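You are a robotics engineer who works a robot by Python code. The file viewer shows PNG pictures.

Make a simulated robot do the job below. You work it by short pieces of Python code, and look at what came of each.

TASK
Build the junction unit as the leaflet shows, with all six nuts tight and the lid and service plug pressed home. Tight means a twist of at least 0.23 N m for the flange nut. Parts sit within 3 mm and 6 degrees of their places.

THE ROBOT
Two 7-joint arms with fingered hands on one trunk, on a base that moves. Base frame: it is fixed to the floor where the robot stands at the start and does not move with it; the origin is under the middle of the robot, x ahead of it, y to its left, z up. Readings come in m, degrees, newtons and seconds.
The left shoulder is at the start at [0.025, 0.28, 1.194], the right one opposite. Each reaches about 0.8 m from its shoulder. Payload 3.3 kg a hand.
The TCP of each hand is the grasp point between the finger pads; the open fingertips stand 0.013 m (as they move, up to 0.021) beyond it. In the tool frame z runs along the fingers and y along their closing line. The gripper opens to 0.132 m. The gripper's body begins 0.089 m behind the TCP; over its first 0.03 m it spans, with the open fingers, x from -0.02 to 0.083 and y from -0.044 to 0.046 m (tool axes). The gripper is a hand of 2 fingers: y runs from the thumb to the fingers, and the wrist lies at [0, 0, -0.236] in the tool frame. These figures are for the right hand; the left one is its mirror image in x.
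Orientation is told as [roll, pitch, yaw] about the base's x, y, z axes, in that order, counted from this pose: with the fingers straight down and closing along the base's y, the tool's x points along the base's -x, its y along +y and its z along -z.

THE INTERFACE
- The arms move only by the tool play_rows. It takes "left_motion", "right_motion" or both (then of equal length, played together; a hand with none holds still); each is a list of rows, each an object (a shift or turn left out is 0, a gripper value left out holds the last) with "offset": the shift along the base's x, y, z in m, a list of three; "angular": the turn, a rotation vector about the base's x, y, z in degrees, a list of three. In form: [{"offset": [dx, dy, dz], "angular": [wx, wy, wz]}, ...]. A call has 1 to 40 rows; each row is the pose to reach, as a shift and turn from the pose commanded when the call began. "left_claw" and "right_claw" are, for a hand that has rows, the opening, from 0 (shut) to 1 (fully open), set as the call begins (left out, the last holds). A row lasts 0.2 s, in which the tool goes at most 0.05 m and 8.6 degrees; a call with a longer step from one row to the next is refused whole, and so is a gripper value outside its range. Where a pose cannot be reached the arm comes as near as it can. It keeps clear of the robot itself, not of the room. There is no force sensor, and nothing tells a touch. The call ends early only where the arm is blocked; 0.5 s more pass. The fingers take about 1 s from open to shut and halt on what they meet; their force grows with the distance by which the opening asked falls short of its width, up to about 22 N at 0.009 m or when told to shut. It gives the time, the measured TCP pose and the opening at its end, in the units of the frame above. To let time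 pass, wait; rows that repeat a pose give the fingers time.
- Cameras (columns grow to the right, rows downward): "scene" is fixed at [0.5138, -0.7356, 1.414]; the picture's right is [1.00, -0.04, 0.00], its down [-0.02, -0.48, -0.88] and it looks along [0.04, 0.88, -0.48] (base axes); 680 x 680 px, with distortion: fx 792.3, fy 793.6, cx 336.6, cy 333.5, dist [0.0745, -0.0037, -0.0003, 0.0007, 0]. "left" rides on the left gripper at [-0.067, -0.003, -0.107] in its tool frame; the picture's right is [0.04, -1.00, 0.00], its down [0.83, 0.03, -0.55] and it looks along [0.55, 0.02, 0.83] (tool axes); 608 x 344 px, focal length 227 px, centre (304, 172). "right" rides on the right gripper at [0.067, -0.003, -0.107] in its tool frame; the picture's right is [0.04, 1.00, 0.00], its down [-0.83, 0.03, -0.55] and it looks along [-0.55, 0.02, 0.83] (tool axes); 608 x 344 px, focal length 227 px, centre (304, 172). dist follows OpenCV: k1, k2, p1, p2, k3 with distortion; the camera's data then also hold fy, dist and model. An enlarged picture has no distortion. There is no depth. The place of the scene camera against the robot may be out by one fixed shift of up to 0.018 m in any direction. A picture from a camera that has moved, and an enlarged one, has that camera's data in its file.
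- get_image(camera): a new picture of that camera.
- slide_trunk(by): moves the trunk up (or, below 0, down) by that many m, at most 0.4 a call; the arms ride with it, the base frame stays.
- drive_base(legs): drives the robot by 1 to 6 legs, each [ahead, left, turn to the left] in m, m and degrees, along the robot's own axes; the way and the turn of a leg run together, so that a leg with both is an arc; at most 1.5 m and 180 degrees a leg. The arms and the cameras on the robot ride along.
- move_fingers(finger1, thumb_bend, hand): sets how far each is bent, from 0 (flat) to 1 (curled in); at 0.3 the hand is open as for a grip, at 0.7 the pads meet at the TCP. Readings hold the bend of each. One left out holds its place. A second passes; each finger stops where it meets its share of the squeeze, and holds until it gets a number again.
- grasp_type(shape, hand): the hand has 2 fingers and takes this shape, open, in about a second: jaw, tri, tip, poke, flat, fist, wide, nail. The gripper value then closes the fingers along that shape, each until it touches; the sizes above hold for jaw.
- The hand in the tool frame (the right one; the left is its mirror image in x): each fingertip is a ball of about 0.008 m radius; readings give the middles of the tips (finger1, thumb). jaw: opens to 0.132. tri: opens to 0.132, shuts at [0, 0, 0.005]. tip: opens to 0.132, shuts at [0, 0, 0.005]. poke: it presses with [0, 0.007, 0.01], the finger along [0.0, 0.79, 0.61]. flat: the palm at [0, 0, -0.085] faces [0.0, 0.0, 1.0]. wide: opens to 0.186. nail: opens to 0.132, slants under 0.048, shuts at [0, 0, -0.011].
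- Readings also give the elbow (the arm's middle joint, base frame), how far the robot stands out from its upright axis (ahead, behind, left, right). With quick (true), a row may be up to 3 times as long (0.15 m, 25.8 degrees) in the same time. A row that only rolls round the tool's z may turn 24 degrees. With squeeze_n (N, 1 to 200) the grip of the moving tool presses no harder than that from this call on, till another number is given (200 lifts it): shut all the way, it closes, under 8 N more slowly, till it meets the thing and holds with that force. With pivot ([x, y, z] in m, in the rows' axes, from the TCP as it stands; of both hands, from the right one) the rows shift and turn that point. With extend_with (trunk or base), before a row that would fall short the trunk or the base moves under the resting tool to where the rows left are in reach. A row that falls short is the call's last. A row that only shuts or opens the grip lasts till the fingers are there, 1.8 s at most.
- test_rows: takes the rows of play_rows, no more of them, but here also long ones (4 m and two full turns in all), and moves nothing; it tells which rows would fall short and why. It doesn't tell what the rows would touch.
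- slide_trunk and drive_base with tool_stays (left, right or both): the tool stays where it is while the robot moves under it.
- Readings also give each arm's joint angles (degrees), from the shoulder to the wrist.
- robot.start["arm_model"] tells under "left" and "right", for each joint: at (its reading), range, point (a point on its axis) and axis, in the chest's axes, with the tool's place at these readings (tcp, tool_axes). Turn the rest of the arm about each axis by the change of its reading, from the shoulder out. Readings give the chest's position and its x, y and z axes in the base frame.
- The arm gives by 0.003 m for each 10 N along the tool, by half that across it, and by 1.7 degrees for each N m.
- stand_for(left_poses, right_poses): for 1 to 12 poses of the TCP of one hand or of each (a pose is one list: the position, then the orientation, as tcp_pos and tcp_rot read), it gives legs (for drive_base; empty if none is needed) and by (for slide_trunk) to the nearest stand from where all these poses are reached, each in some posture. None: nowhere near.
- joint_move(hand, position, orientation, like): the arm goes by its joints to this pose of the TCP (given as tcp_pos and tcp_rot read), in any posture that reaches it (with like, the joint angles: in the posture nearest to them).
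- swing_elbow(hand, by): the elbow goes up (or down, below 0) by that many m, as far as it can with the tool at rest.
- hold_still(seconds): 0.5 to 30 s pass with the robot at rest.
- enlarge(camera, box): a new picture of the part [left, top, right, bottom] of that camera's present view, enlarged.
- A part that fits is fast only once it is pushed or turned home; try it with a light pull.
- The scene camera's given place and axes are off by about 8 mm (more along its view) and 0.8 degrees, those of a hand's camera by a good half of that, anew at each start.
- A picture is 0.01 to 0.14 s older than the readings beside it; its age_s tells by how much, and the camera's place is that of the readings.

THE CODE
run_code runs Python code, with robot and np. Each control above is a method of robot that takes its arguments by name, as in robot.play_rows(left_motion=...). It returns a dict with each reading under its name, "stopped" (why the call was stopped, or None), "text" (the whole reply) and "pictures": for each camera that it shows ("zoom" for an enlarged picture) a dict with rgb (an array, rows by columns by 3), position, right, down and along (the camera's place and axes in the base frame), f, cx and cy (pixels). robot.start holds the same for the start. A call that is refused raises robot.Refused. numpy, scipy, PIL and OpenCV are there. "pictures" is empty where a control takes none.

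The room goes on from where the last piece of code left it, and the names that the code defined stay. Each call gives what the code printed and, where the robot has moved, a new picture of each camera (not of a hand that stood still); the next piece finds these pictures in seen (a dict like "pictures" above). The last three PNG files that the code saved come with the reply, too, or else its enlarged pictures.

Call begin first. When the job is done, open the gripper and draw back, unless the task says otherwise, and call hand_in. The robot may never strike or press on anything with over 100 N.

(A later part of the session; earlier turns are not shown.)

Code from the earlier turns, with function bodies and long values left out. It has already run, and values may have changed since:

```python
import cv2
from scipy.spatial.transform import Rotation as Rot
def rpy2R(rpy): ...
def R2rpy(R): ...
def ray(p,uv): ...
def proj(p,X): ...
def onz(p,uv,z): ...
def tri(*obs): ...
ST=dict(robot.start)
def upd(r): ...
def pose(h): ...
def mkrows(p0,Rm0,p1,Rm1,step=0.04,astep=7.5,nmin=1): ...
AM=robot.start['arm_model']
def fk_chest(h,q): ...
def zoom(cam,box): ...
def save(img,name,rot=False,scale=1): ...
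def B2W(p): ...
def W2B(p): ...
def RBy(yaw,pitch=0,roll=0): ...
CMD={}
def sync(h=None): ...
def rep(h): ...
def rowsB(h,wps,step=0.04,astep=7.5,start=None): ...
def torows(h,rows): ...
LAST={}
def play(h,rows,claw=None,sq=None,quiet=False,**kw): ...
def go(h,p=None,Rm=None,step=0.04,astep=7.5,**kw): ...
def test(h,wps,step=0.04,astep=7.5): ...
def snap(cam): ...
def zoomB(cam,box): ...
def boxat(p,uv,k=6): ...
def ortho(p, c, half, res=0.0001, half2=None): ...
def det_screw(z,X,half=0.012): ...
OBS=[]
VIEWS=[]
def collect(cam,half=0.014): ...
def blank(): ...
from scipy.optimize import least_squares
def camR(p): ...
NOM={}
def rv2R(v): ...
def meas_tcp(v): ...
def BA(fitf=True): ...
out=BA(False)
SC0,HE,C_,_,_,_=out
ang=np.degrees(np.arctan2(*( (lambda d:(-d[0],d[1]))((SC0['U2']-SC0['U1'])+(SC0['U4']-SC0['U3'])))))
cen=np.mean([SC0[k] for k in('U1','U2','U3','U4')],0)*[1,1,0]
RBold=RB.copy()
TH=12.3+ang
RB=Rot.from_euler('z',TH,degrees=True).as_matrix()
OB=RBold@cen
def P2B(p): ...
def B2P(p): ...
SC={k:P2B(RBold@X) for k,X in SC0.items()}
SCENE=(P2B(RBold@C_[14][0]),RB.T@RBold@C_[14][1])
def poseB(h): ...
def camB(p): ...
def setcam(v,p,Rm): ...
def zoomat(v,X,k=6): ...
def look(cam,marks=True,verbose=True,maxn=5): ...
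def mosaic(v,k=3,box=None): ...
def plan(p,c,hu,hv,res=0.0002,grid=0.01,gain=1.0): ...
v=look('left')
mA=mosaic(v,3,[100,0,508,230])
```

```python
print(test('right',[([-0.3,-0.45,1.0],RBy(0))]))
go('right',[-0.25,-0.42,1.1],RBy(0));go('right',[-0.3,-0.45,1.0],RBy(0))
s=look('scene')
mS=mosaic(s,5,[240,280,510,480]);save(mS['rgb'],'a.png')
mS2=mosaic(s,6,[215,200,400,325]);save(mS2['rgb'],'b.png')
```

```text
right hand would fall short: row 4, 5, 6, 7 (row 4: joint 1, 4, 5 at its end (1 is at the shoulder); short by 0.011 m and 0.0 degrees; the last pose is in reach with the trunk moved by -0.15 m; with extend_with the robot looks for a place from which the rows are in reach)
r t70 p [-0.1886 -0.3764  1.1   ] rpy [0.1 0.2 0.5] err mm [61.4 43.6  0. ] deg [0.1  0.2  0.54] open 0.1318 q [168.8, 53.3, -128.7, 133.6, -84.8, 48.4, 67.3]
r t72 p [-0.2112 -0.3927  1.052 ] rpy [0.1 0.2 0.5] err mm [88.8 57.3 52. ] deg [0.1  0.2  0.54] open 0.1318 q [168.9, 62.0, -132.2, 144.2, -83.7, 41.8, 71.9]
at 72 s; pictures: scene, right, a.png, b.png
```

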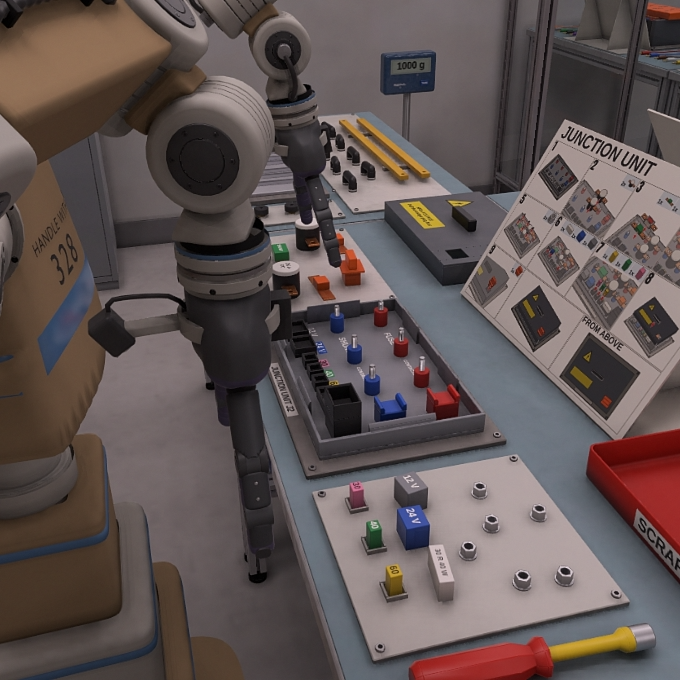

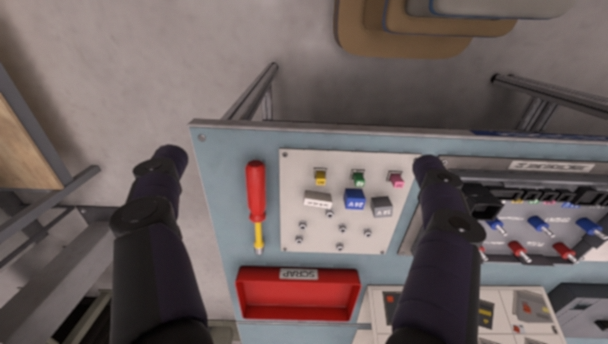

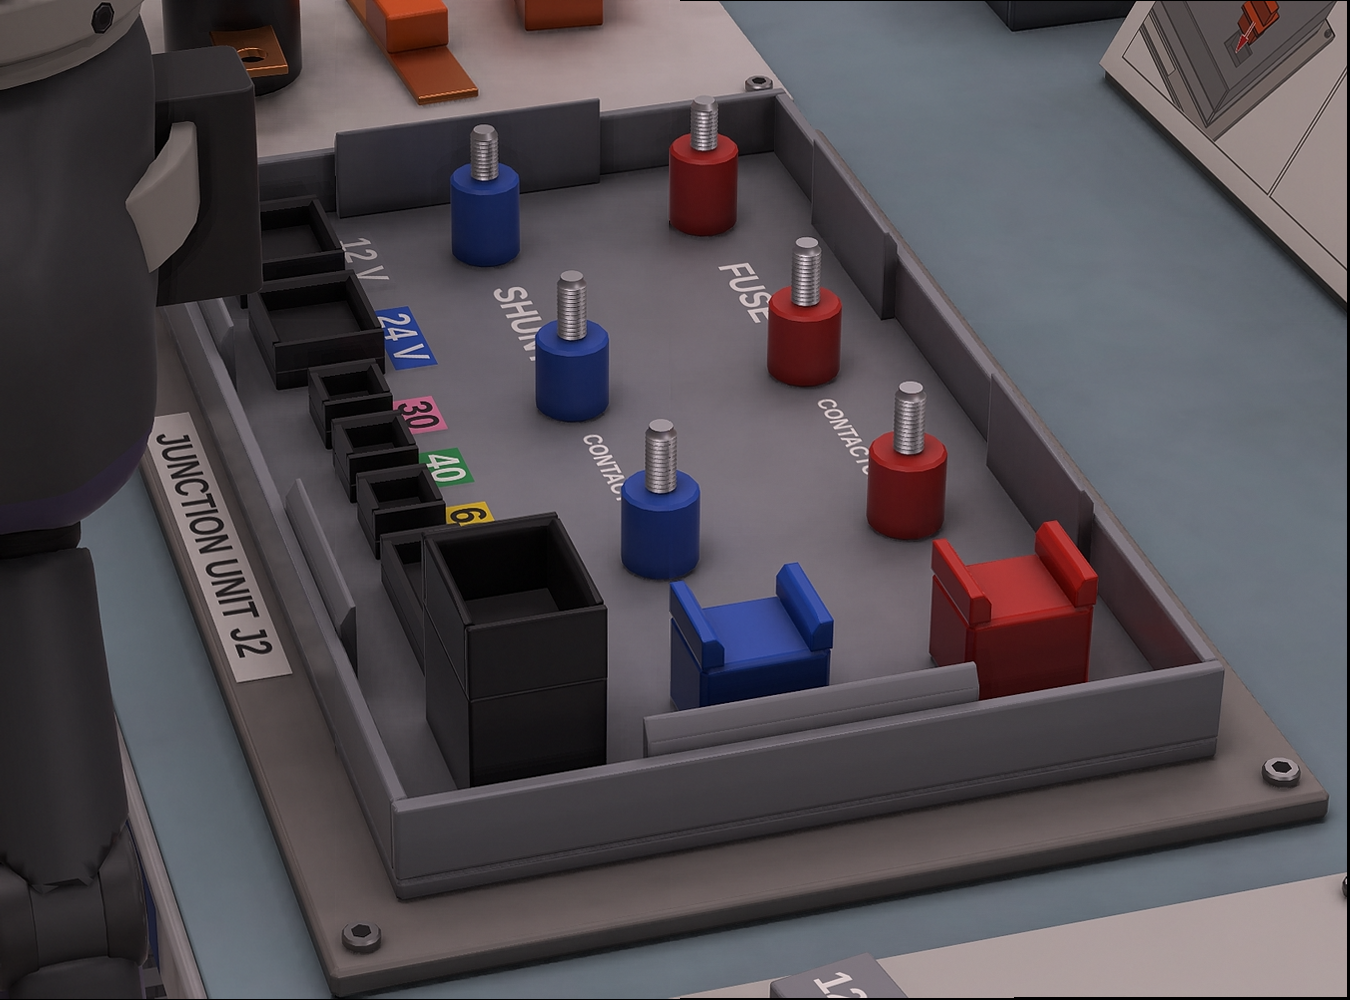

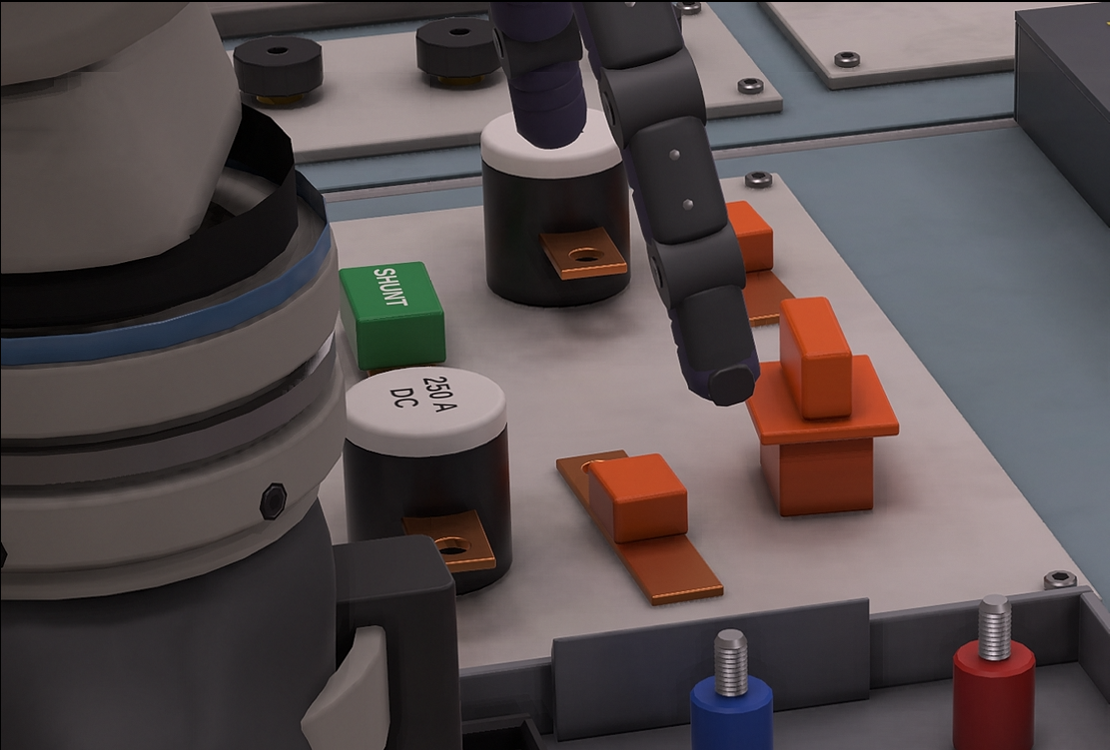

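```python
print(LAST['r']['text'][:600]);print([k for k in LAST['r'] if k not in robot.start])
sync('right')
def R_(m,xy): H,W=m['rgb'].shape[:2];return (m,(W-xy[0]-.5,H-xy[1]-.5))
def N_(m,xy): return (m,(xy[0]+.5,xy[1]+.5))
def T2(name,*o):
    X,e=tri(*o);print(name,np.round(X*1000,1),np.round(e*1000,2));return X
for n,a,b in [('bf',(484,131),(524,364)),('bm',(571,276),(774,353)),('bn',(661,426),(994,343)),('rf',(705,101),(532,221)),('rm',(806,243),(743,213)),('rn',(910,387),(929,205)),
 ('label24 corner',(436,363),(691,482)),('label40',(473,482),(864,491)),('sock24 far-right',(383,330),(702,516)),('sock30',(391,393),(807,528)),('wall far-left',(779,91),(464,191)),('guide',(599,100),(455,285))]:
    T2(n,N_(mS,a),R_(mA,b))
```

```text
t: 71.6
left_tcp_pos: [0.5339, 0.2203, 1.0316]
left_tcp_rot: [-0.1, 10.0, -167.8]
left_opening: 0.1317
left_shape: jaw
left_bend: [0.3, 0.3]
left_fingertips: [[-0.0003, 0.0737, 0.0045], [0.0, -0.0754, 0.0052]]
left_joint angles: [134.5, 5.8, -116.6, 101.6, -60.9, 27.6, 94.9]
left_elbow: [0.3463, 0.3695, 1.3844]
right_tcp_pos: [0.4604, -0.2766, 1.052]
right_tcp_rot: [0.1, 0.2, 12.4]
right_opening: 0.1318
right_shape: jaw
right_bend: [0.3, 0.3]
right_fingertips: [[-0.0002, 0.074, 0.0052], [0.0005, -0.0738, 0.0052]]
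right_joint angles: [168.9, 62.0, -132.2, 144.2, -83.7, 41.8, 71.9]
right_elbow: 
['right hand out of reach, approached as far as the arm can', "right joints allow a turn about the tool's z of"]
bf [ -4.  120.  903.8] [0.19 0.19]
bm [ -4.2  30.3 904.2] [0.18 0.18]
bn [ -3.9 -49.6 904. ] [0.11 0.11]
rf [ 62.2 120.  903.9] [0.16 0.16]
rm [ 61.8  30.1 904.1] [0.18 0.18]
rn [ 61.9 -49.7 904.3] [0.14 0.14]
label24 corner [-34.   61.1 865.2] [0.07 0.07]
label40 [-40.   -1.5 865.2] [0.03 0.03]
sock24 far-right [-49.4  60.1 878.5] [0.51 0.51]
sock30 [-55.3  25.7 879.2] [0.13 0.13]
wall far-left [ 97.6 156.  885.4] [0.2 0.2]
guide [ 39.6 152.1 892.1] [0.35 0.35]
at 72 s; pictures: none, as the robot has not moved
```

```python
def play(h,rows,claw=None,sq=None,quiet=False,**kw):
    r=None
    for i in range(0,len(rows),40):
        ch=rows[i:i+40];a={h+'_motion':torows(h,ch)}
        if claw is not None: a[h+'_claw']=float(np.clip(claw,0,1))
        if sq is not None: a['squeeze_n']=sq
        r=upd(robot.play_rows(**a,**kw));LAST['r']=r
        ex=[(k,r[k]) for k in r if k not in robot.start and 'joints allow' not in k]
        CMD[h]=[ch[-1][0].copy(),ch[-1][1].copy()]
        if ex: print('NOTE',ex)
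        if r['stopped'] or any('reach' in k for k,_ in ex):
            print('STOPPED',r['stopped']);rep(h);sync(h);raise RuntimeError('stopped')
    if not quiet: rep(h)
    return r
def ok(h,wps):
    t=test(h,wps)
    if 'every row' not in t: print(t[:400]);return False
    return True
def gos(h,p=None,Rm=None,**kw):
    if p is None: p=CMD[h][0]
    if Rm is None: Rm=CMD[h][1]
    if not ok(h,[(p,Rm)]): raise RuntimeError('unreachable')
    return go(h,p,Rm,**kw)
gos('right',[-0.17,-0.55,1.0],RBy(0))
gos('left',[-0.04,0.37,1.04],RBy(180,20))
v=look('left');mB=mosaic(v,3,[60,0,548,260]);save(mB['rgb'],'a.png',True)
s=look('scene');mS2=mosaic(s,6,[215,200,400,325]);save(mS2['rgb'],'b.png')
```

```text
right hand would fall short: row 1, 2, 3, 4, 5 (row 1: joint 1, 4, 5 at its end (1 is at the shoulder); short by 0.024 m and 0.0 degrees; another posture of the arm reaches the last pose; with extend_with the robot looks for a place from which the rows are in reach)
Traceback (most recent call last):
  File "code19", line 25, in <module>
    gos('right',[-0.17,-0.55,1.0],RBy(0))
    ~~~^^^^^^^^^^^^^^^^^^^^^^^^^^^^^^^^^^
  File "code19", line 23, in gos
    if not ok(h,[(p,Rm)]): raise RuntimeError('unreachable')
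                           ^^^^^^^^^^^^^^^^^^^^^^^^^^^^^^^^^
RuntimeError: unreachable
at 72 s; pictures: scene
```

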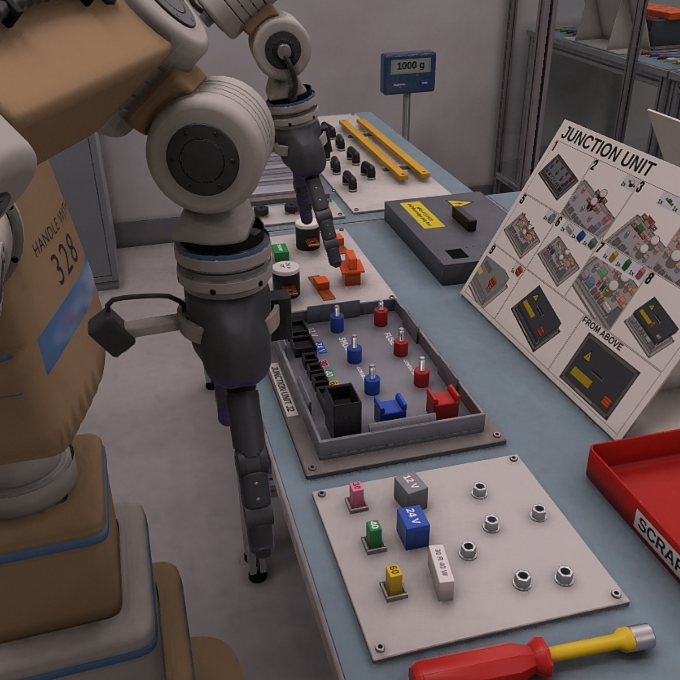

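```python
_A={h:(np.array(AM[h]['axis'])/np.linalg.norm(AM[h]['axis'],axis=1)[:,None],np.array(AM[h]['point']),np.array(AM[h]['at']),np.array(AM[h]['range']),np.array(AM[h]['tcp']),np.array(AM[h]['tool_axes']).T) for h in AM}
def rod(a,t):
    K=np.array([[0,-a[2],a[1]],[a[2],0,-a[0]],[-a[1],a[0],0]]);return np.eye(3)+np.sin(t)*K+(1-np.cos(t))*K@K
def fkJ(h,q):
    ax,pt,at,rg,tcp,ta=_A[h];Rm=np.eye(3);t=np.zeros(3);P=[];Z=[]
    for i in range(7):
        P.append(Rm@pt[i]+t);Z.append(Rm@ax[i]);Ri=rod(ax[i],np.radians(q[i]-at[i]));t=t+Rm@(pt[i]-Ri@pt[i]);Rm=Rm@Ri
    p=Rm@tcp+t;P=np.array(P);Z=np.array(Z)
    return p,Rm@ta,np.vstack([np.cross(Z,p-P).T,Z.T]),P
def ik(h,p,Rm,q0,it=60):
    rg=_A[h][3];q=np.array(q0,float)
    for _ in range(it):
        pc,Rc,J,P=fkJ(h,q);e=np.r_[p-pc,0.3*Rot.from_matrix(Rm@Rc.T).as_rotvec()];J=J.copy();J[3:]*=0.3
        if np.abs(e).max()<2e-4: return q,P
        dq=np.degrees(J.T@np.linalg.solve(J@J.T+1e-3*np.eye(6)*0.3,e));dq*=min(1,25/np.abs(dq).max())
        q=np.clip(q+dq,rg[:,0],rg[:,1])
    return None
def chestB(): return P2B(ST['chest position']),RB.T@np.array(ST['chest axes']).T
def postures(h,p,Rm,n=60,shift=(0,0,0)):
    c,Rc=chestB();c=c+shift;pc=Rc.T@(np.array(p)-c);Rl=Rc.T@Rm;rg=_A[h][3];out=[];rs=np.random.RandomState(0)
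    for i in range(n):
        r=ik(h,pc,Rl,rs.uniform(rg[:,0],rg[:,1]))
        if r is None: continue
        q,P=r;out.append((np.minimum(q-rg[:,0],rg[:,1]-q)[:6].min(),q,Rc@P[3]+c))
    out.sort(key=lambda o:-o[0]);return out
print(chestB())
for dz in (0,0.1,0.2):
  for p in ([-0.004,0.35,0.9],[0.062,-0.05,0.9],[-0.004,0.1,0.9]):
    o=postures('left',p,RBy(90),shift=(0,0,dz));print(dz,p,len(o))
    for m,q,e in o[:2]+o[-1:]: print('   ',round(m),np.round(q),e)
```

```text
(array([-0.4281, -0.0275,  1.1945]), array([[ 0.9995, -0.01  ,  0.0288],
       [ 0.01  ,  1.    , -0.0011],
       [-0.0288,  0.0014,  0.9996]]))
0 [-0.004, 0.35, 0.9] 22
    11 [113. -12. 128.  87.  58.  23.  15.] [-0.1395  0.213   1.2875]
    10 [118.  -9. 137.  89.  48.  26.  10.] [-0.1447  0.2262  1.3057]
    0 [ 98. -18.  99.  80.  84.   7.  27.] [-0.1293  0.1929  1.2235]
0 [0.062, -0.05, 0.9] 0
0 [-0.004, 0.1, 0.9] 9
    7 [ 119.   -2. -140.   85.  -40.   31.   -1.] [-0.1472  0.2245  1.3112]
    5 [ 120.   -3. -142.   86.  -37.   32.    0.] [-0.1491  0.2206  1.3145]
    0 [ 98.   7. -99.  73. -84.   8. -25.] [-0.1235  0.262   1.2227]
0.1 [-0.004, 0.35, 0.9] 26
    14 [100.  -9. 133.  80.  50.  15.  17.] [-0.124   0.2274  1.3197]
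    11 [  85.   41. -101.   73.  -73.    0.  -59.] [-0.1811  0.4248  1.2636]
    0 [ 78. -16.  88.  68.  84. -11.  38.] [-0.1335  0.2013  1.2316]
0.1 [0.062, -0.05, 0.9] 0
0.1 [-0.004, 0.1, 0.9] 21
    13 [  88.    4. -109.   67.  -71.    4.  -27.] [-0.1232  0.2496  1.2691]
    11 [  87.    5. -106.   66.  -73.    3.  -28.] [-0.1237  0.2505  1.2643]
    0 [ 79.   5. -88.  60. -84. -11. -36.] [-0.1291  0.2525  1.2315]
0.2 [-0.004, 0.35, 0.9] 40
    25 [ 35.   2.   5.  56.  59. -89. 115.] [-0.2308  0.2661  1.1684]
    24 [  73.   33. -106.   56.  -60.    1.  -66.] [-0.1734  0.391   1.3064]
    0 [  87.   26. -147.   65.  -33.   18.  -40.] [-0.1496  0.368   1.3534]
0.2 [0.062, -0.05, 0.9] 0
0.2 [-0.004, 0.1, 0.9] 30
    20 [  74.   -3. -113.   45.  -62.    2.  -39.] [-0.1412  0.2149  1.298 ]
    19 [ 44.  -4. -22.  43. -65. -77. -97.] [-0.2002  0.2217  1.1988]
    0 [  85.   -9. -147.   57.  -36.   21.  -11.] [-0.1326  0.1952  1.3414]
at 72 s; pictures: none, as the robot has not moved
```

```python
def show(r):
    print('t',r['t'],r['stopped'],[(k,r[k]) for k in r if k not in robot.start and 'joints allow' not in k],'chest',chestB()[0],'head',r['robot x, y, heading'][2]-TH,r['trunk travel left (down, up)'])
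gos('right',[-0.1,-0.33,1.08],RBy(0));gos('right',[-0.07,-0.30,1.17],RBy(0))
show(upd(robot.slide_trunk(by=0.12)));sync();rep('left');rep('right')
gos('left',[-0.04,0.37,1.04],RBy(180,15))
v=look('left');mB=mosaic(v,3,[60,0,548,260]);save(mB['rgb'],'a.png',True)
s=look('scene');mS2=mosaic(s,6,[215,200,400,325]);save(mS2['rgb'],'b.png')
```

```text
r t73 p [-0.0974 -0.3307  1.0804] rpy [ 0.   0.4 -0.1] err mm [ 2.6 -0.7  0.4] deg [ 0.    0.4  -0.06] open 0.1318 q [151.3, 37.8, -129.0, 114.9, -74.5, 41.4, 67.4]
r t74 p [-0.0679 -0.2992  1.1701] rpy [ 0.1  0.2 -0.2] err mm [2.1 0.8 0.1] deg [ 0.1   0.2  -0.16] open 0.1318 q [157.6, 20.4, -135.1, 92.3, -79.1, 58.7, 52.8]
t 75.9 None [] chest [-0.4304 -0.0274  1.3125] head 0.3399815152864569 [-0.595, 0.166]
l t76 p [-0.0375  0.0789  1.1497] rpy [  -0.1   10.  -179.7] err mm [0. 0. 0.] deg [0. 0. 0.] open 0.1317 q [119.2, 8.7, -97.0, 96.5, -83.7, 17.9, 87.3]
r t76 p [-0.0682 -0.2999  1.2899] rpy [ 0.1  0.2 -0.2] err mm [0. 0. 0.] deg [0. 0. 0.] open 0.1318 q [154.0, 21.1, -132.0, 90.0, -84.0, 56.7, 49.7]
l t79 p [-0.0422  0.3754  1.0394] rpy [ -0.1  15.  179.7] err mm [-2.2  5.4 -0.6] deg [ 0.1  -0.   -0.23] open 0.1317 q [119.4, 61.3, -124.3, 114.6, -67.1, -2.8, 49.8]
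loc left ['L4', 'L3', 'U4'] p [-0.0405  0.3755  1.0391] rpy [ -0.03  14.98 179.75] vs read [0.8 0.1 0.2] vs cmd [-0.5  5.5 -0.9] res 0.3
at 79 s; pictures: scene, right, left, a.png, b.png
```

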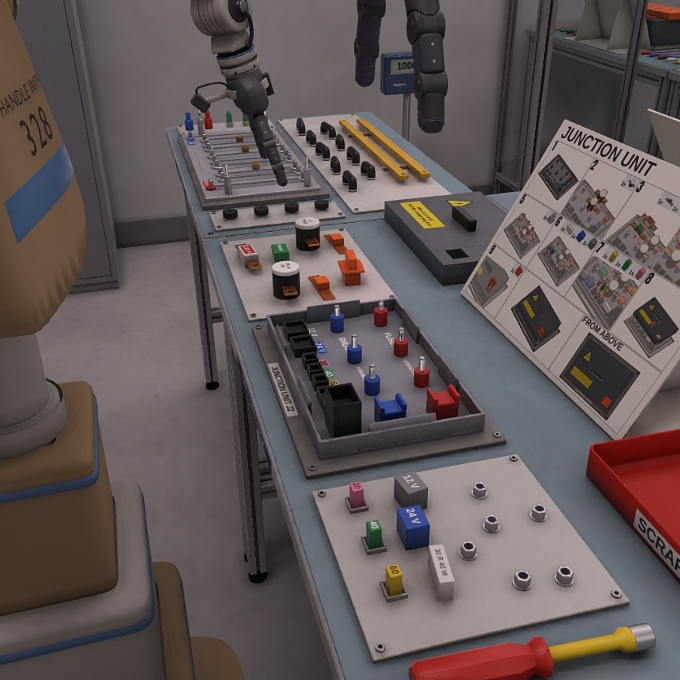

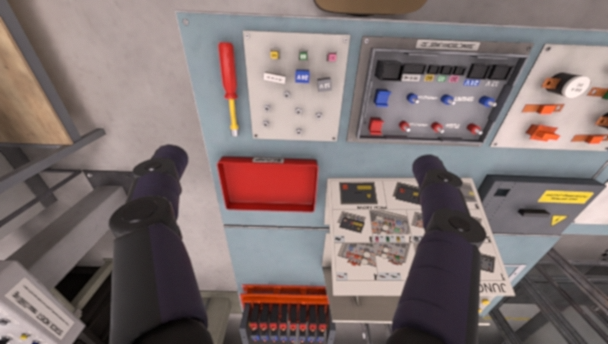

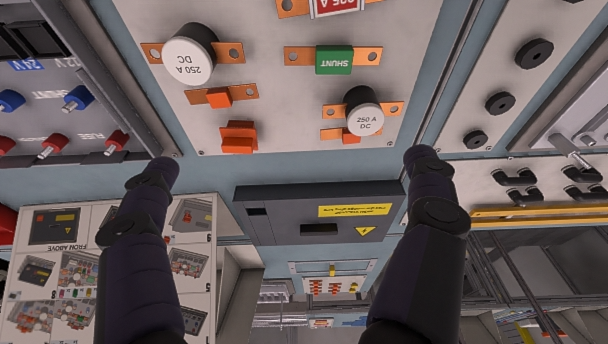

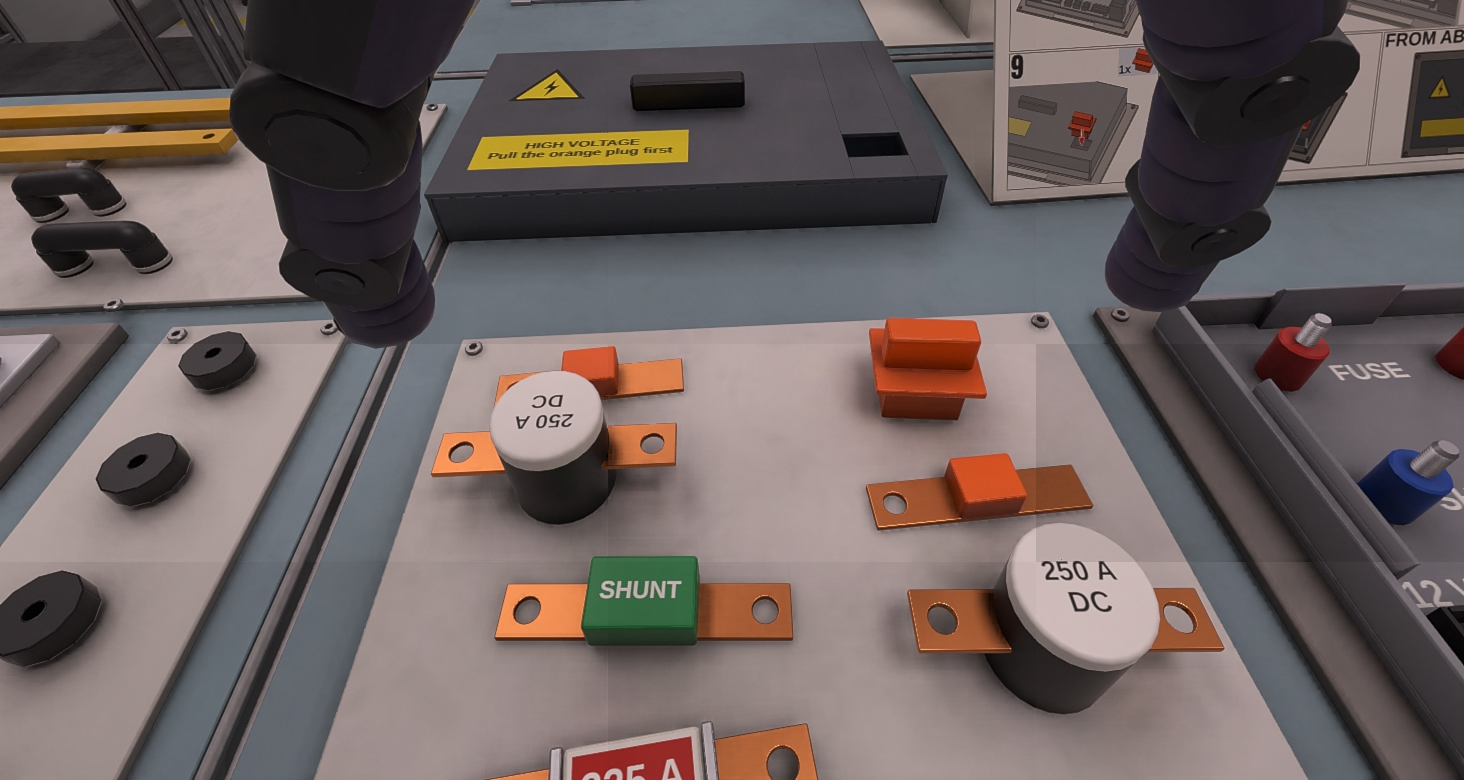

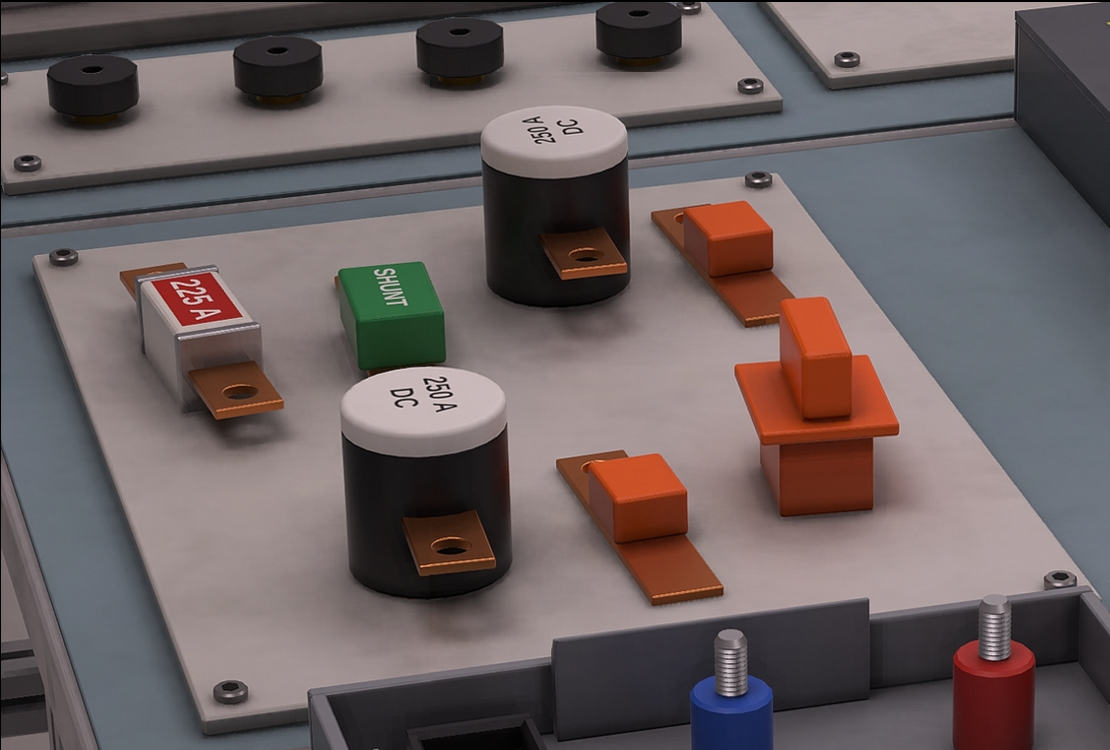

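```python
for n,a,b in [('C1 tab corner near',(421,570),(1223,650)),('C1 tab corner far',(494,563),(1194,587)),('C1 top',(423,400),(1077,590)),('C2 tab near',(562,273),(676,462)),('C2 tab far',(626,267),(676,423)),('C2 top',(555,132),(546,411)),
 ('K1 end near',(652,600),(1092,505)),('K1 end far',(722,590),(1073,464)),('K1 hole end near',(557,459),(877,526)),('K1 block top',(686,492),(1009,455)),('K2 end near',(746,322),(684,390)),('K2 hole end near',(651,212),(495,394)),
 ('shunt top',(443,309),(697,558)),('shunt top2',(340,270),(587,626)),('plug flange',(761,434),(986,391)),('plug flange2',(736,365),(876,394)),('plug handle',(850,355),(976,321)),('plug bottom',(781,515),(960,418)),('plate',(778,174),(461,340)),('lid corner top',(1018,12),(426,196)),('lid corner bot',(1015,121),(448,241))]:
    T2(n,N_(mS2,a),R_(mB,b))
gos('left',[-0.04,0.37,1.03],RBy(180,-15))
v=look('left');mC=mosaic(v,3,[100,0,508,280]);save(mC['rgb'],'a.png',True)
```

```text
C1 tab corner near [-58.5 225.6 879.7] [0.33 0.33]
C1 tab corner far [-39.  224.1 880. ] [0.33 0.33]
C1 top [-46.4 276.7 903.8] [0.55 0.55]
C2 tab near [ 21.6 406.4 880.4] [0.02 0.02]
C2 tab far [ 41.1 406.8 879.9] [0.13 0.13]
C2 top [ 32.1 456.4 904.8] [0.07 0.07]
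K1 end near [  4.7 233.6 858.6] [0.18 0.18]
K1 end far [ 23.8 233.5 858.9] [0.31 0.31]
K1 hole end near [  0.4 325.2 859.3] [0. 0.]
K1 block top [ 22.2 266.1 872.6] [0.34 0.34]
K2 end near [ 76.4 405.  858.4] [0.38 0.38]
K2 hole end near [ 72.8 495.8 861.6] [3. 3.]
shunt top [-16.4 398.3 876.6] [0.65 0.65]
shunt top2 [-38.9 436.6 876.6] [0.1 0.1]
plug flange [ 45.3 271.  885.1] [0.62 0.62]
plug flange2 [ 49.8 318.5 883.7] [1.04 1.04]
plug handle [ 70.1 271.8 904.3] [0.04 0.04]
plug bottom [ 51.5 275.1 858. ] [0.22 0.22]
plate [120.1 526.  855.1] [0.17 0.17]
lid corner top [211.8 561.3 887.4] [0.73 0.73]
lid corner bot [210.6 558.  851.6] [0.08 0.08]
l t80 p [-0.0402  0.372   1.0309] rpy [  0.2 -15.  179.6] err mm [-0.2  2.   0.9] deg [-0.19  0.   -0.31] open 0.1317 q [111.4, 30.8, -135.3, 69.3, -78.4, 36.8, 29.1]
loc left ['L2', 'L1', 'U2', 'L4', 'L3'] p [-0.0396  0.3729  1.0311] rpy [  0.21 -15.13 179.68] vs read [ 0.1  0.1 -0.3] vs cmd [0.4 2.9 1.1] res 0.5
at 80 s; pictures: scene, left, a.png
```

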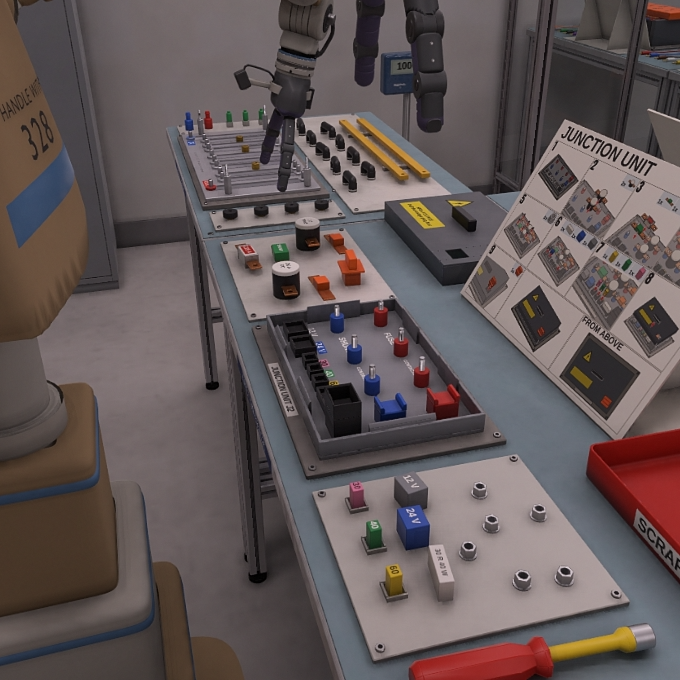

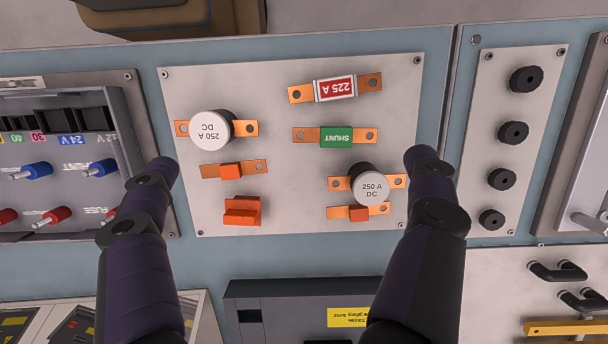

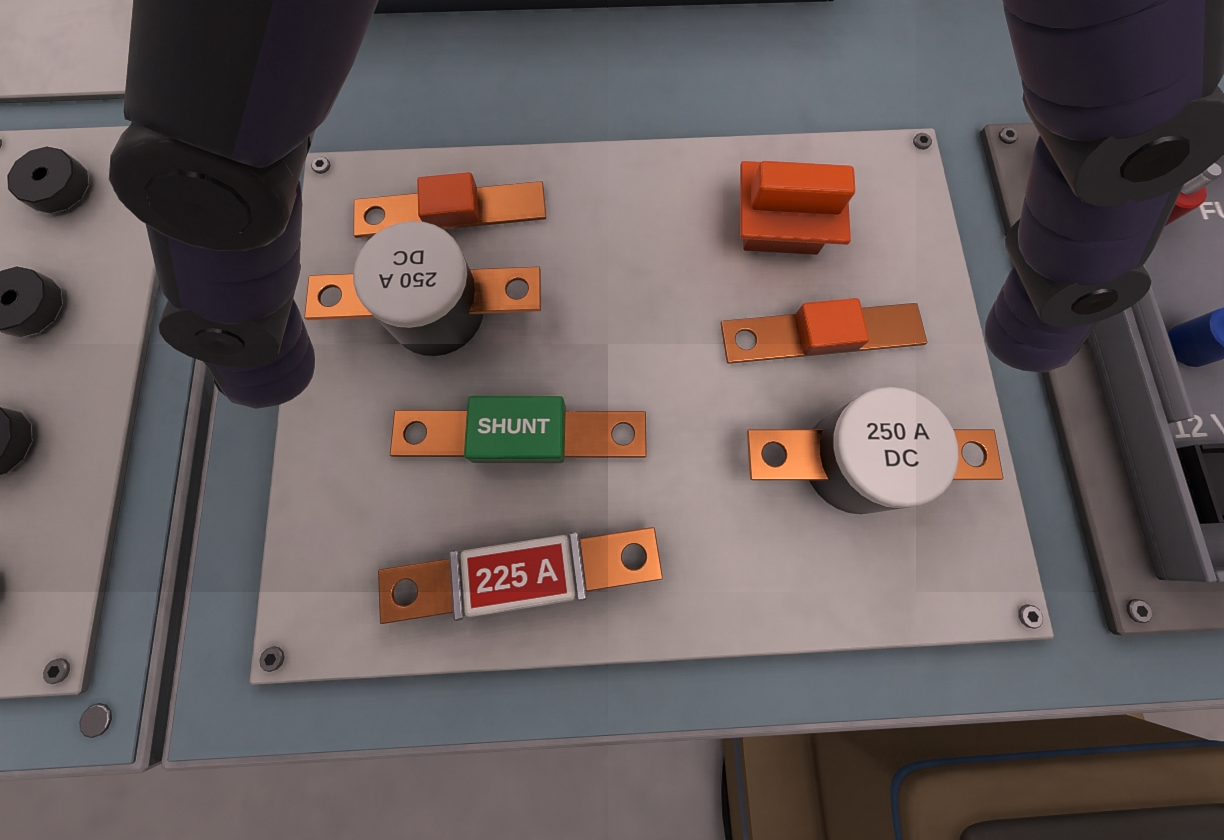

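```python
T2('fuse tab',N_(mS2,(216,414)),R_(mC,(662,578)));T2('fuse tab2',N_(mS2,(283,403)),R_(mC,(655,528)));T2('fuse top',N_(mS2,(257,321)),R_(mC,(572,534)))
T2('shunt tab',R_(mB,(496,638)),R_(mC,(391,455)));T2('shunt tab',R_(mB,(793,583)),R_(mC,(646,411)))
z=zoomat(v,np.array([-0.047,0.275,0.88]),4);a=plan(z,[-0.047,0.275,0.880],0.03,0.06,0.0001)
save(a,'a.png')
z=zoomat(v,np.array([0.062-0.05,0.28,0.86]),4);a=plan(z,[0.012,0.28,0.8587],0.03,0.06,0.0001)
save(a,'b.png')
z=zoomat(v,np.array([-0.085,0.42,0.87]),4);a=plan(z,[-0.085,0.42,0.869],0.03,0.06,0.0001)
save(a,'c.png')
```

```text
fuse tab [-88.9 362.  868.8] [0.03 0.03]
fuse tab2 [-69.8 363.4 869.1] [0.18 0.18]
fuse top [-70.7 396.2 880.8] [0.22 0.22]
shunt tab [-33.9 474.  857.2] [0.12 0.12]
shunt tab [-20.4 362.6 858.7] [0.52 0.52]
at 80 s; pictures: a.png, b.png, c.png
```

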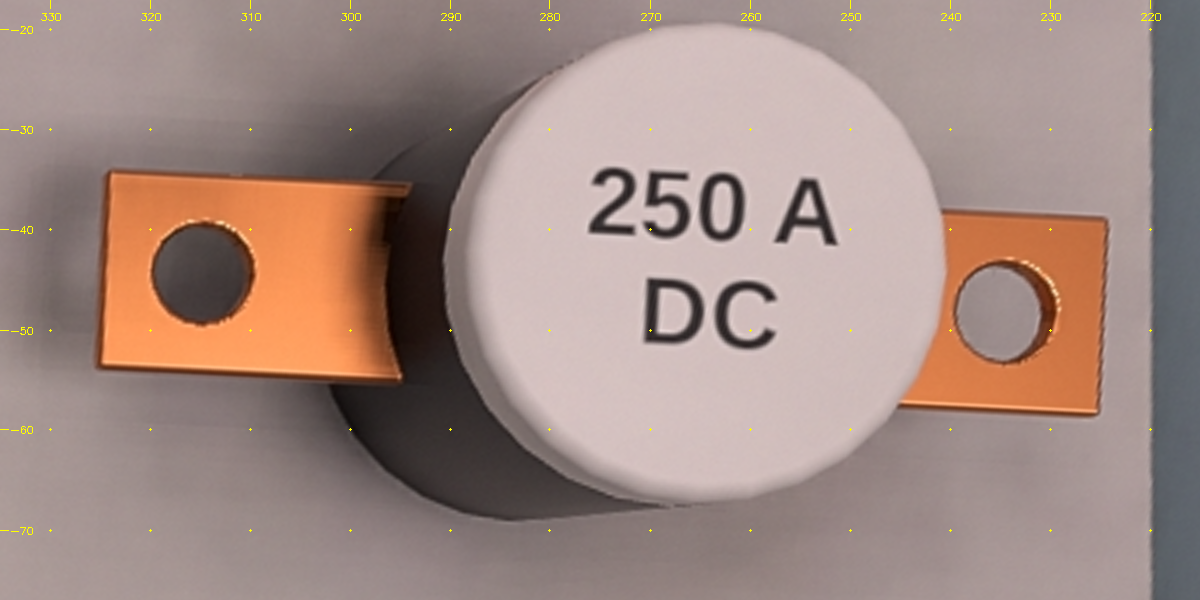

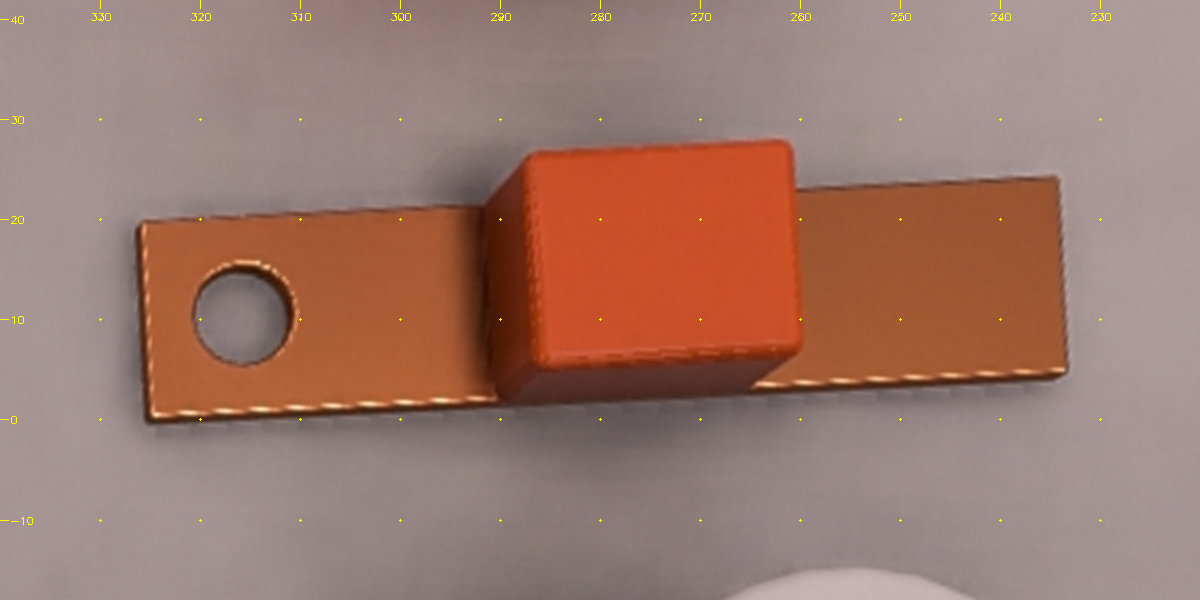

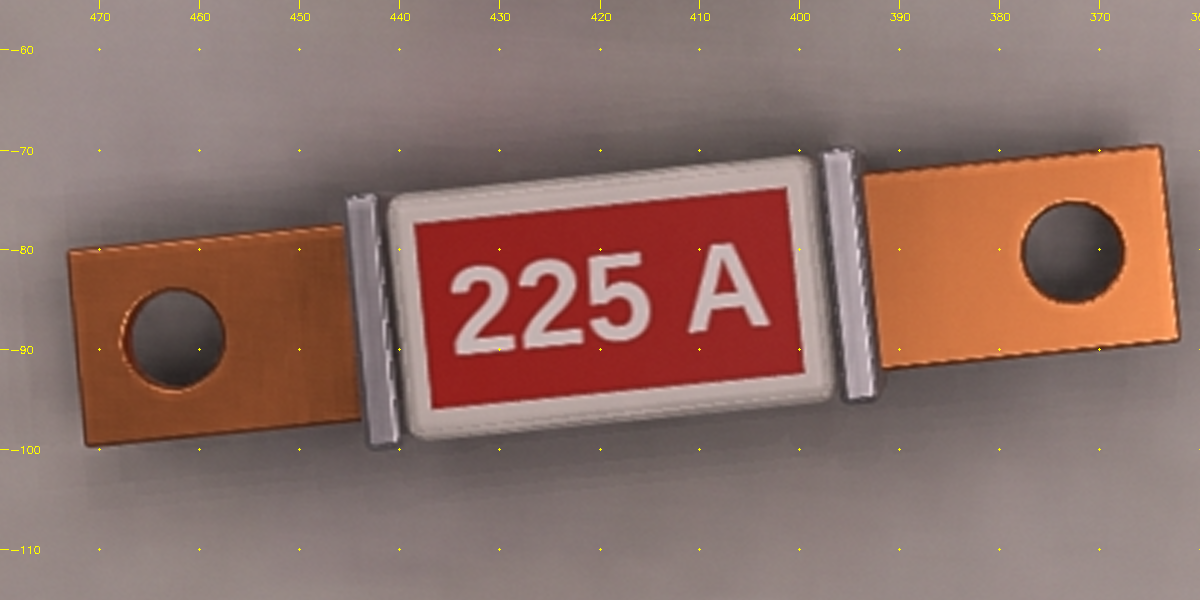

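```python
def fix(h,**kw):
    v=look(h,**kw);CMD[h]=[v['T'][0].copy(),v['T'][1].copy()];return v
def goto(h,p,Rm=None,n=2,tol=0.0004,**kw):
    p=np.array(p,float)
    if Rm is None: Rm=CMD[h][1]
    for i in range(n):
        go(h,p,Rm,quiet=True,**kw);kw.pop('claw',None);v=fix(h)
        if np.linalg.norm(v['T'][0]-p)<tol and Rot.from_matrix(v['T'][1]@Rm.T).magnitude()<0.004: break
    return v
def grip(h,w,sq=None,n=1):
    r=play(h,[tuple(CMD[h])]*n,claw=w/0.132,sq=sq,quiet=True)
    print('open',ST[h+'_opening'],ST[h+'_bend'],ST[h+'_fingertips']);return r
fix('left')
gos('left',[-0.046,0.2745,0.99],RBy(90))
grip('left',0.056)
v=goto('left',[-0.046,0.2745,0.96],RBy(90),n=3)
for d in [(0.001,0,0),(0,0.001,0),(0,0,-0.001),(-0.001,-0.001,0)]:
    go('left',CMD['left'][0]+d,quiet=True);v=fix('left')
s=look('scene');z=zoomat(s,np.array([-0.046,0.2745,1.0]),3.5);save(z['rgb'],'a.png')
```

```text
loc left ['L2', 'L1', 'U2', 'L4', 'L3'] p [-0.0396  0.3729  1.0311] rpy [  0.21 -15.13 179.68] vs read [ 0.1  0.1 -0.3] vs cmd [0.4 2.9 1.1] res 0.5
l t83 p [-0.0457  0.2739  0.9899] rpy [-0.4  0.2 89.8] err mm [ 0.3 -0.6 -0.1] deg [-0.2  -0.4  -0.16] open 0.1317 q [109.0, 36.3, -123.7, 102.8, -64.7, 9.6, -26.4]
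open 0.0552 [0.54, 0.53] [[-0.0006, 0.0348, 0.0049], [0.0004, -0.0372, 0.0047]]
loc left ['U2', 'L3', 'U4'] p [-0.0462  0.2721  0.9595] rpy [ 0.04  0.19 89.99] vs read [ 0.4 -0.6  0. ] vs cmd [-0.2 -2.4 -0.5] res 0.6
loc left ['U2', 'L3', 'U4'] p [-0.0452  0.2741  0.9603] rpy [-0.    0.2  90.01] vs read [-0.9  0.1 -0.4] vs cmd [ 0.8 -0.4  0.3] res 0.4
loc left ['U2', 'L3', 'U4'] p [-0.0462  0.2751  0.96  ] rpy [-0.16 -0.29 90.04] vs read [ 0.3 -0.6 -0.1] vs cmd [-0.2  0.6 -0. ] res 0.4
loc left ['U2', 'L3', 'U4'] p [-0.045   0.2753  0.9606] rpy [-0.11 -0.33 90.02] vs read [ 0.5 -0.1 -0.6] vs cmd [0.2 0.2 0.7] res 0.3
loc left ['U2', 'L3', 'U4'] p [-0.045   0.2752  0.9607] rpy [-0.16 -0.34 90.04] vs read [ 0.5 -0.1 -0.7] vs cmd [-0. -1.  0.] res 0.3
loc left ['U2', 'L3', 'U4'] p [-0.045   0.2752  0.9606] rpy [-0.16 -0.33 90.04] vs read [ 0.4 -0.1 -0.6] vs cmd [0. 0. 1.] res 0.3
loc left ['U2', 'L3', 'U4'] p [-0.0461  0.2743  0.9601] rpy [-0.18 -0.27 90.06] vs read [0.3 0.3 0.2] vs cmd [-0.1  0.1 -0.5] res 0.5
at 89 s; pictures: scene, left, a.png
```

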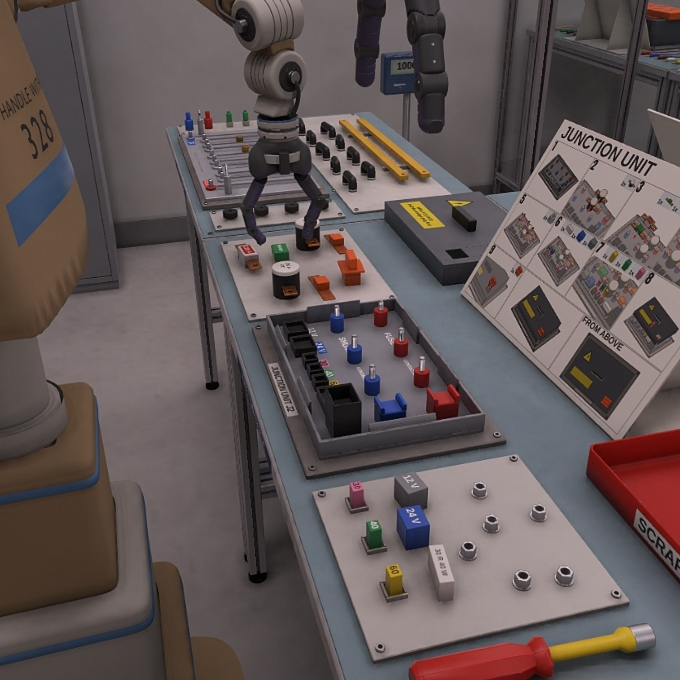

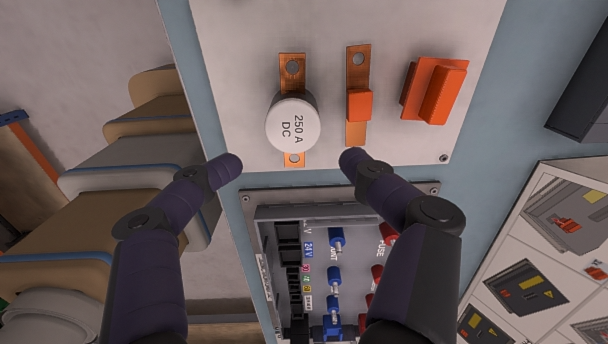

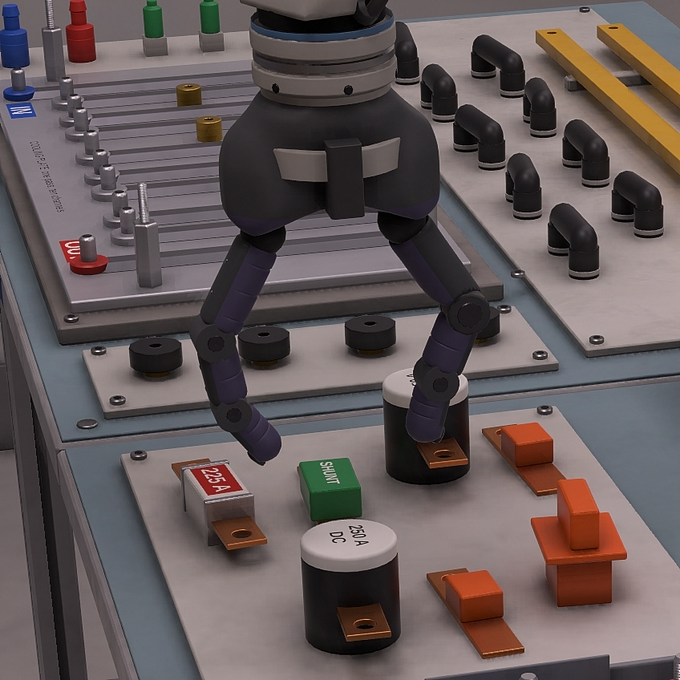

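```python
def onv(p,uv,v0):
    o,d=ray(p,uv);return o+d*(v0-o[1])/d[1]
def onu(p,uv,u0):
    o,d=ray(p,uv);return o+d*(u0-o[0])/d[0]
for uv in [(88,240),(103,392),(145,495),(195,570)]: print(uv,onv(s,uv,-0.03),onv(s,uv,0.07))
print('edge',onz(s,(345,680),0.852))
for sh in [(0,0,0),(0.08,0,0),(0.08,-0.1,0),(0.08,-0.15,0),(0.1,-0.1,-0.05)]:
    print(sh,[ (lambda o:round(o[0][0]) if o else None)([x for x in postures('left',p,RBy(90),n=25,shift=sh) if x[1][2]<-60]) for p in ([0.062,-0.09,0.9],[0.062,-0.01,0.98],[-0.004,-0.09,0.9],[0.08,0.45,0.87],[-0.085,0.42,0.87],[-0.085,0.42,0.97],[0.03,0.455,0.97])])
```

```text
(88, 240) [-0.313  -0.03    1.0995] [-0.3195  0.07    1.0612]
(103, 392) [-0.3263 -0.03    0.9116] [-0.3345  0.07    0.8506]
(145, 495) [-0.2986 -0.03    0.7513] [-0.3034  0.07    0.6709]
(195, 570) [-0.2493 -0.03    0.6087] [-0.2482  0.07    0.5111]
edge [-0.1466 -0.4334  0.852 ]
(0, 0, 0) [None, None, None, None, 14, 2, 17]
(0.08, 0, 0) [None, 1, None, 23, 19, None, 7]
(0.08, -0.1, 0) [8, 3, 12, None, 19, None, None]
(0.08, -0.15, 0) [11, 3, 22, None, None, None, 13]
(0.1, -0.1, -0.05) [5, 9, 3, 14, None, None, None]
at 89 s; pictures: none, as the robot has not moved
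```

```python
def base_to(u,v_,head=0.0):
    x,y,a=ST['robot x, y, heading'];d=B2P([u,v_,0])[:2]-[x,y];c,s_=np.cos(np.radians(a)),np.sin(np.radians(a))
    dh=TH+head-a
    legs=[[float(c*d[0]+s_*d[1]),float(-s_*d[0]+c*d[1]),0.0]]
    if abs(dh)>1.5: legs.append([0.0,0.0,float(dh)])
    r=upd(robot.drive_base(legs=legs));sync();print('base',baseB(),r['stopped']);return r
def baseB():
    x,y,a=ST['robot x, y, heading'];return np.r_[P2B([x,y,0])[:2],a-TH]
print(baseB())
gos('left',[-0.12,0.33,1.02],RBy(90))
base_to(-0.345,-0.105)
rep('left')
for p in ([0.062,-0.09,0.9],[0.062,-0.01,0.91],[-0.004,-0.09,0.9],[0.08,0.45,0.87],[-0.085,0.42,0.87],[0.03,0.455,0.89],[-0.046,0.2745,0.89]):
    print(p,test('left',[([p[0],p[1],0.98],RBy(90)),(p,RBy(90))])[:200])
```

```text
[-0.4365 -0.0246  0.34  ]
l t90 p [-0.1223  0.3332  1.0214] rpy [-0.2  0.3 90. ] err mm [-2.3  3.2  1.4] deg [-0.3  -0.2   0.04] open 0.0562 q [118.3, 55.6, -124.5, 123.0, -72.2, 6.9, -26.7]
base [-0.3469 -0.1132  0.74  ] None
l t92 p [-0.0301  0.252   1.0208] rpy [ 0.1  0.2 89.9] err mm [0. 0. 0.] deg [0. 0. 0.] open 0.0562 q [118.3, 55.3, -124.5, 122.9, -72.3, 7.1, -26.6]
[0.062, -0.09, 0.9] left hand would fall short: row 11 (row 11: the arm would meet the robot's body; short by 0.03 m and 0.0 degrees; the last pose is in reach with the trunk moved by -0.05 m; with extend_with the robot 
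[0.062, -0.01, 0.91] every row is in reach
[-0.004, -0.09, 0.9] every row is in reach
[0.08, 0.45, 0.87] every row is in reach
[-0.085, 0.42, 0.87] every row is in reach
[0.03, 0.455, 0.89] every row is in reach
[-0.046, 0.2745, 0.89] every row is in reach
at 91 s; pictures: scene, right, left
```

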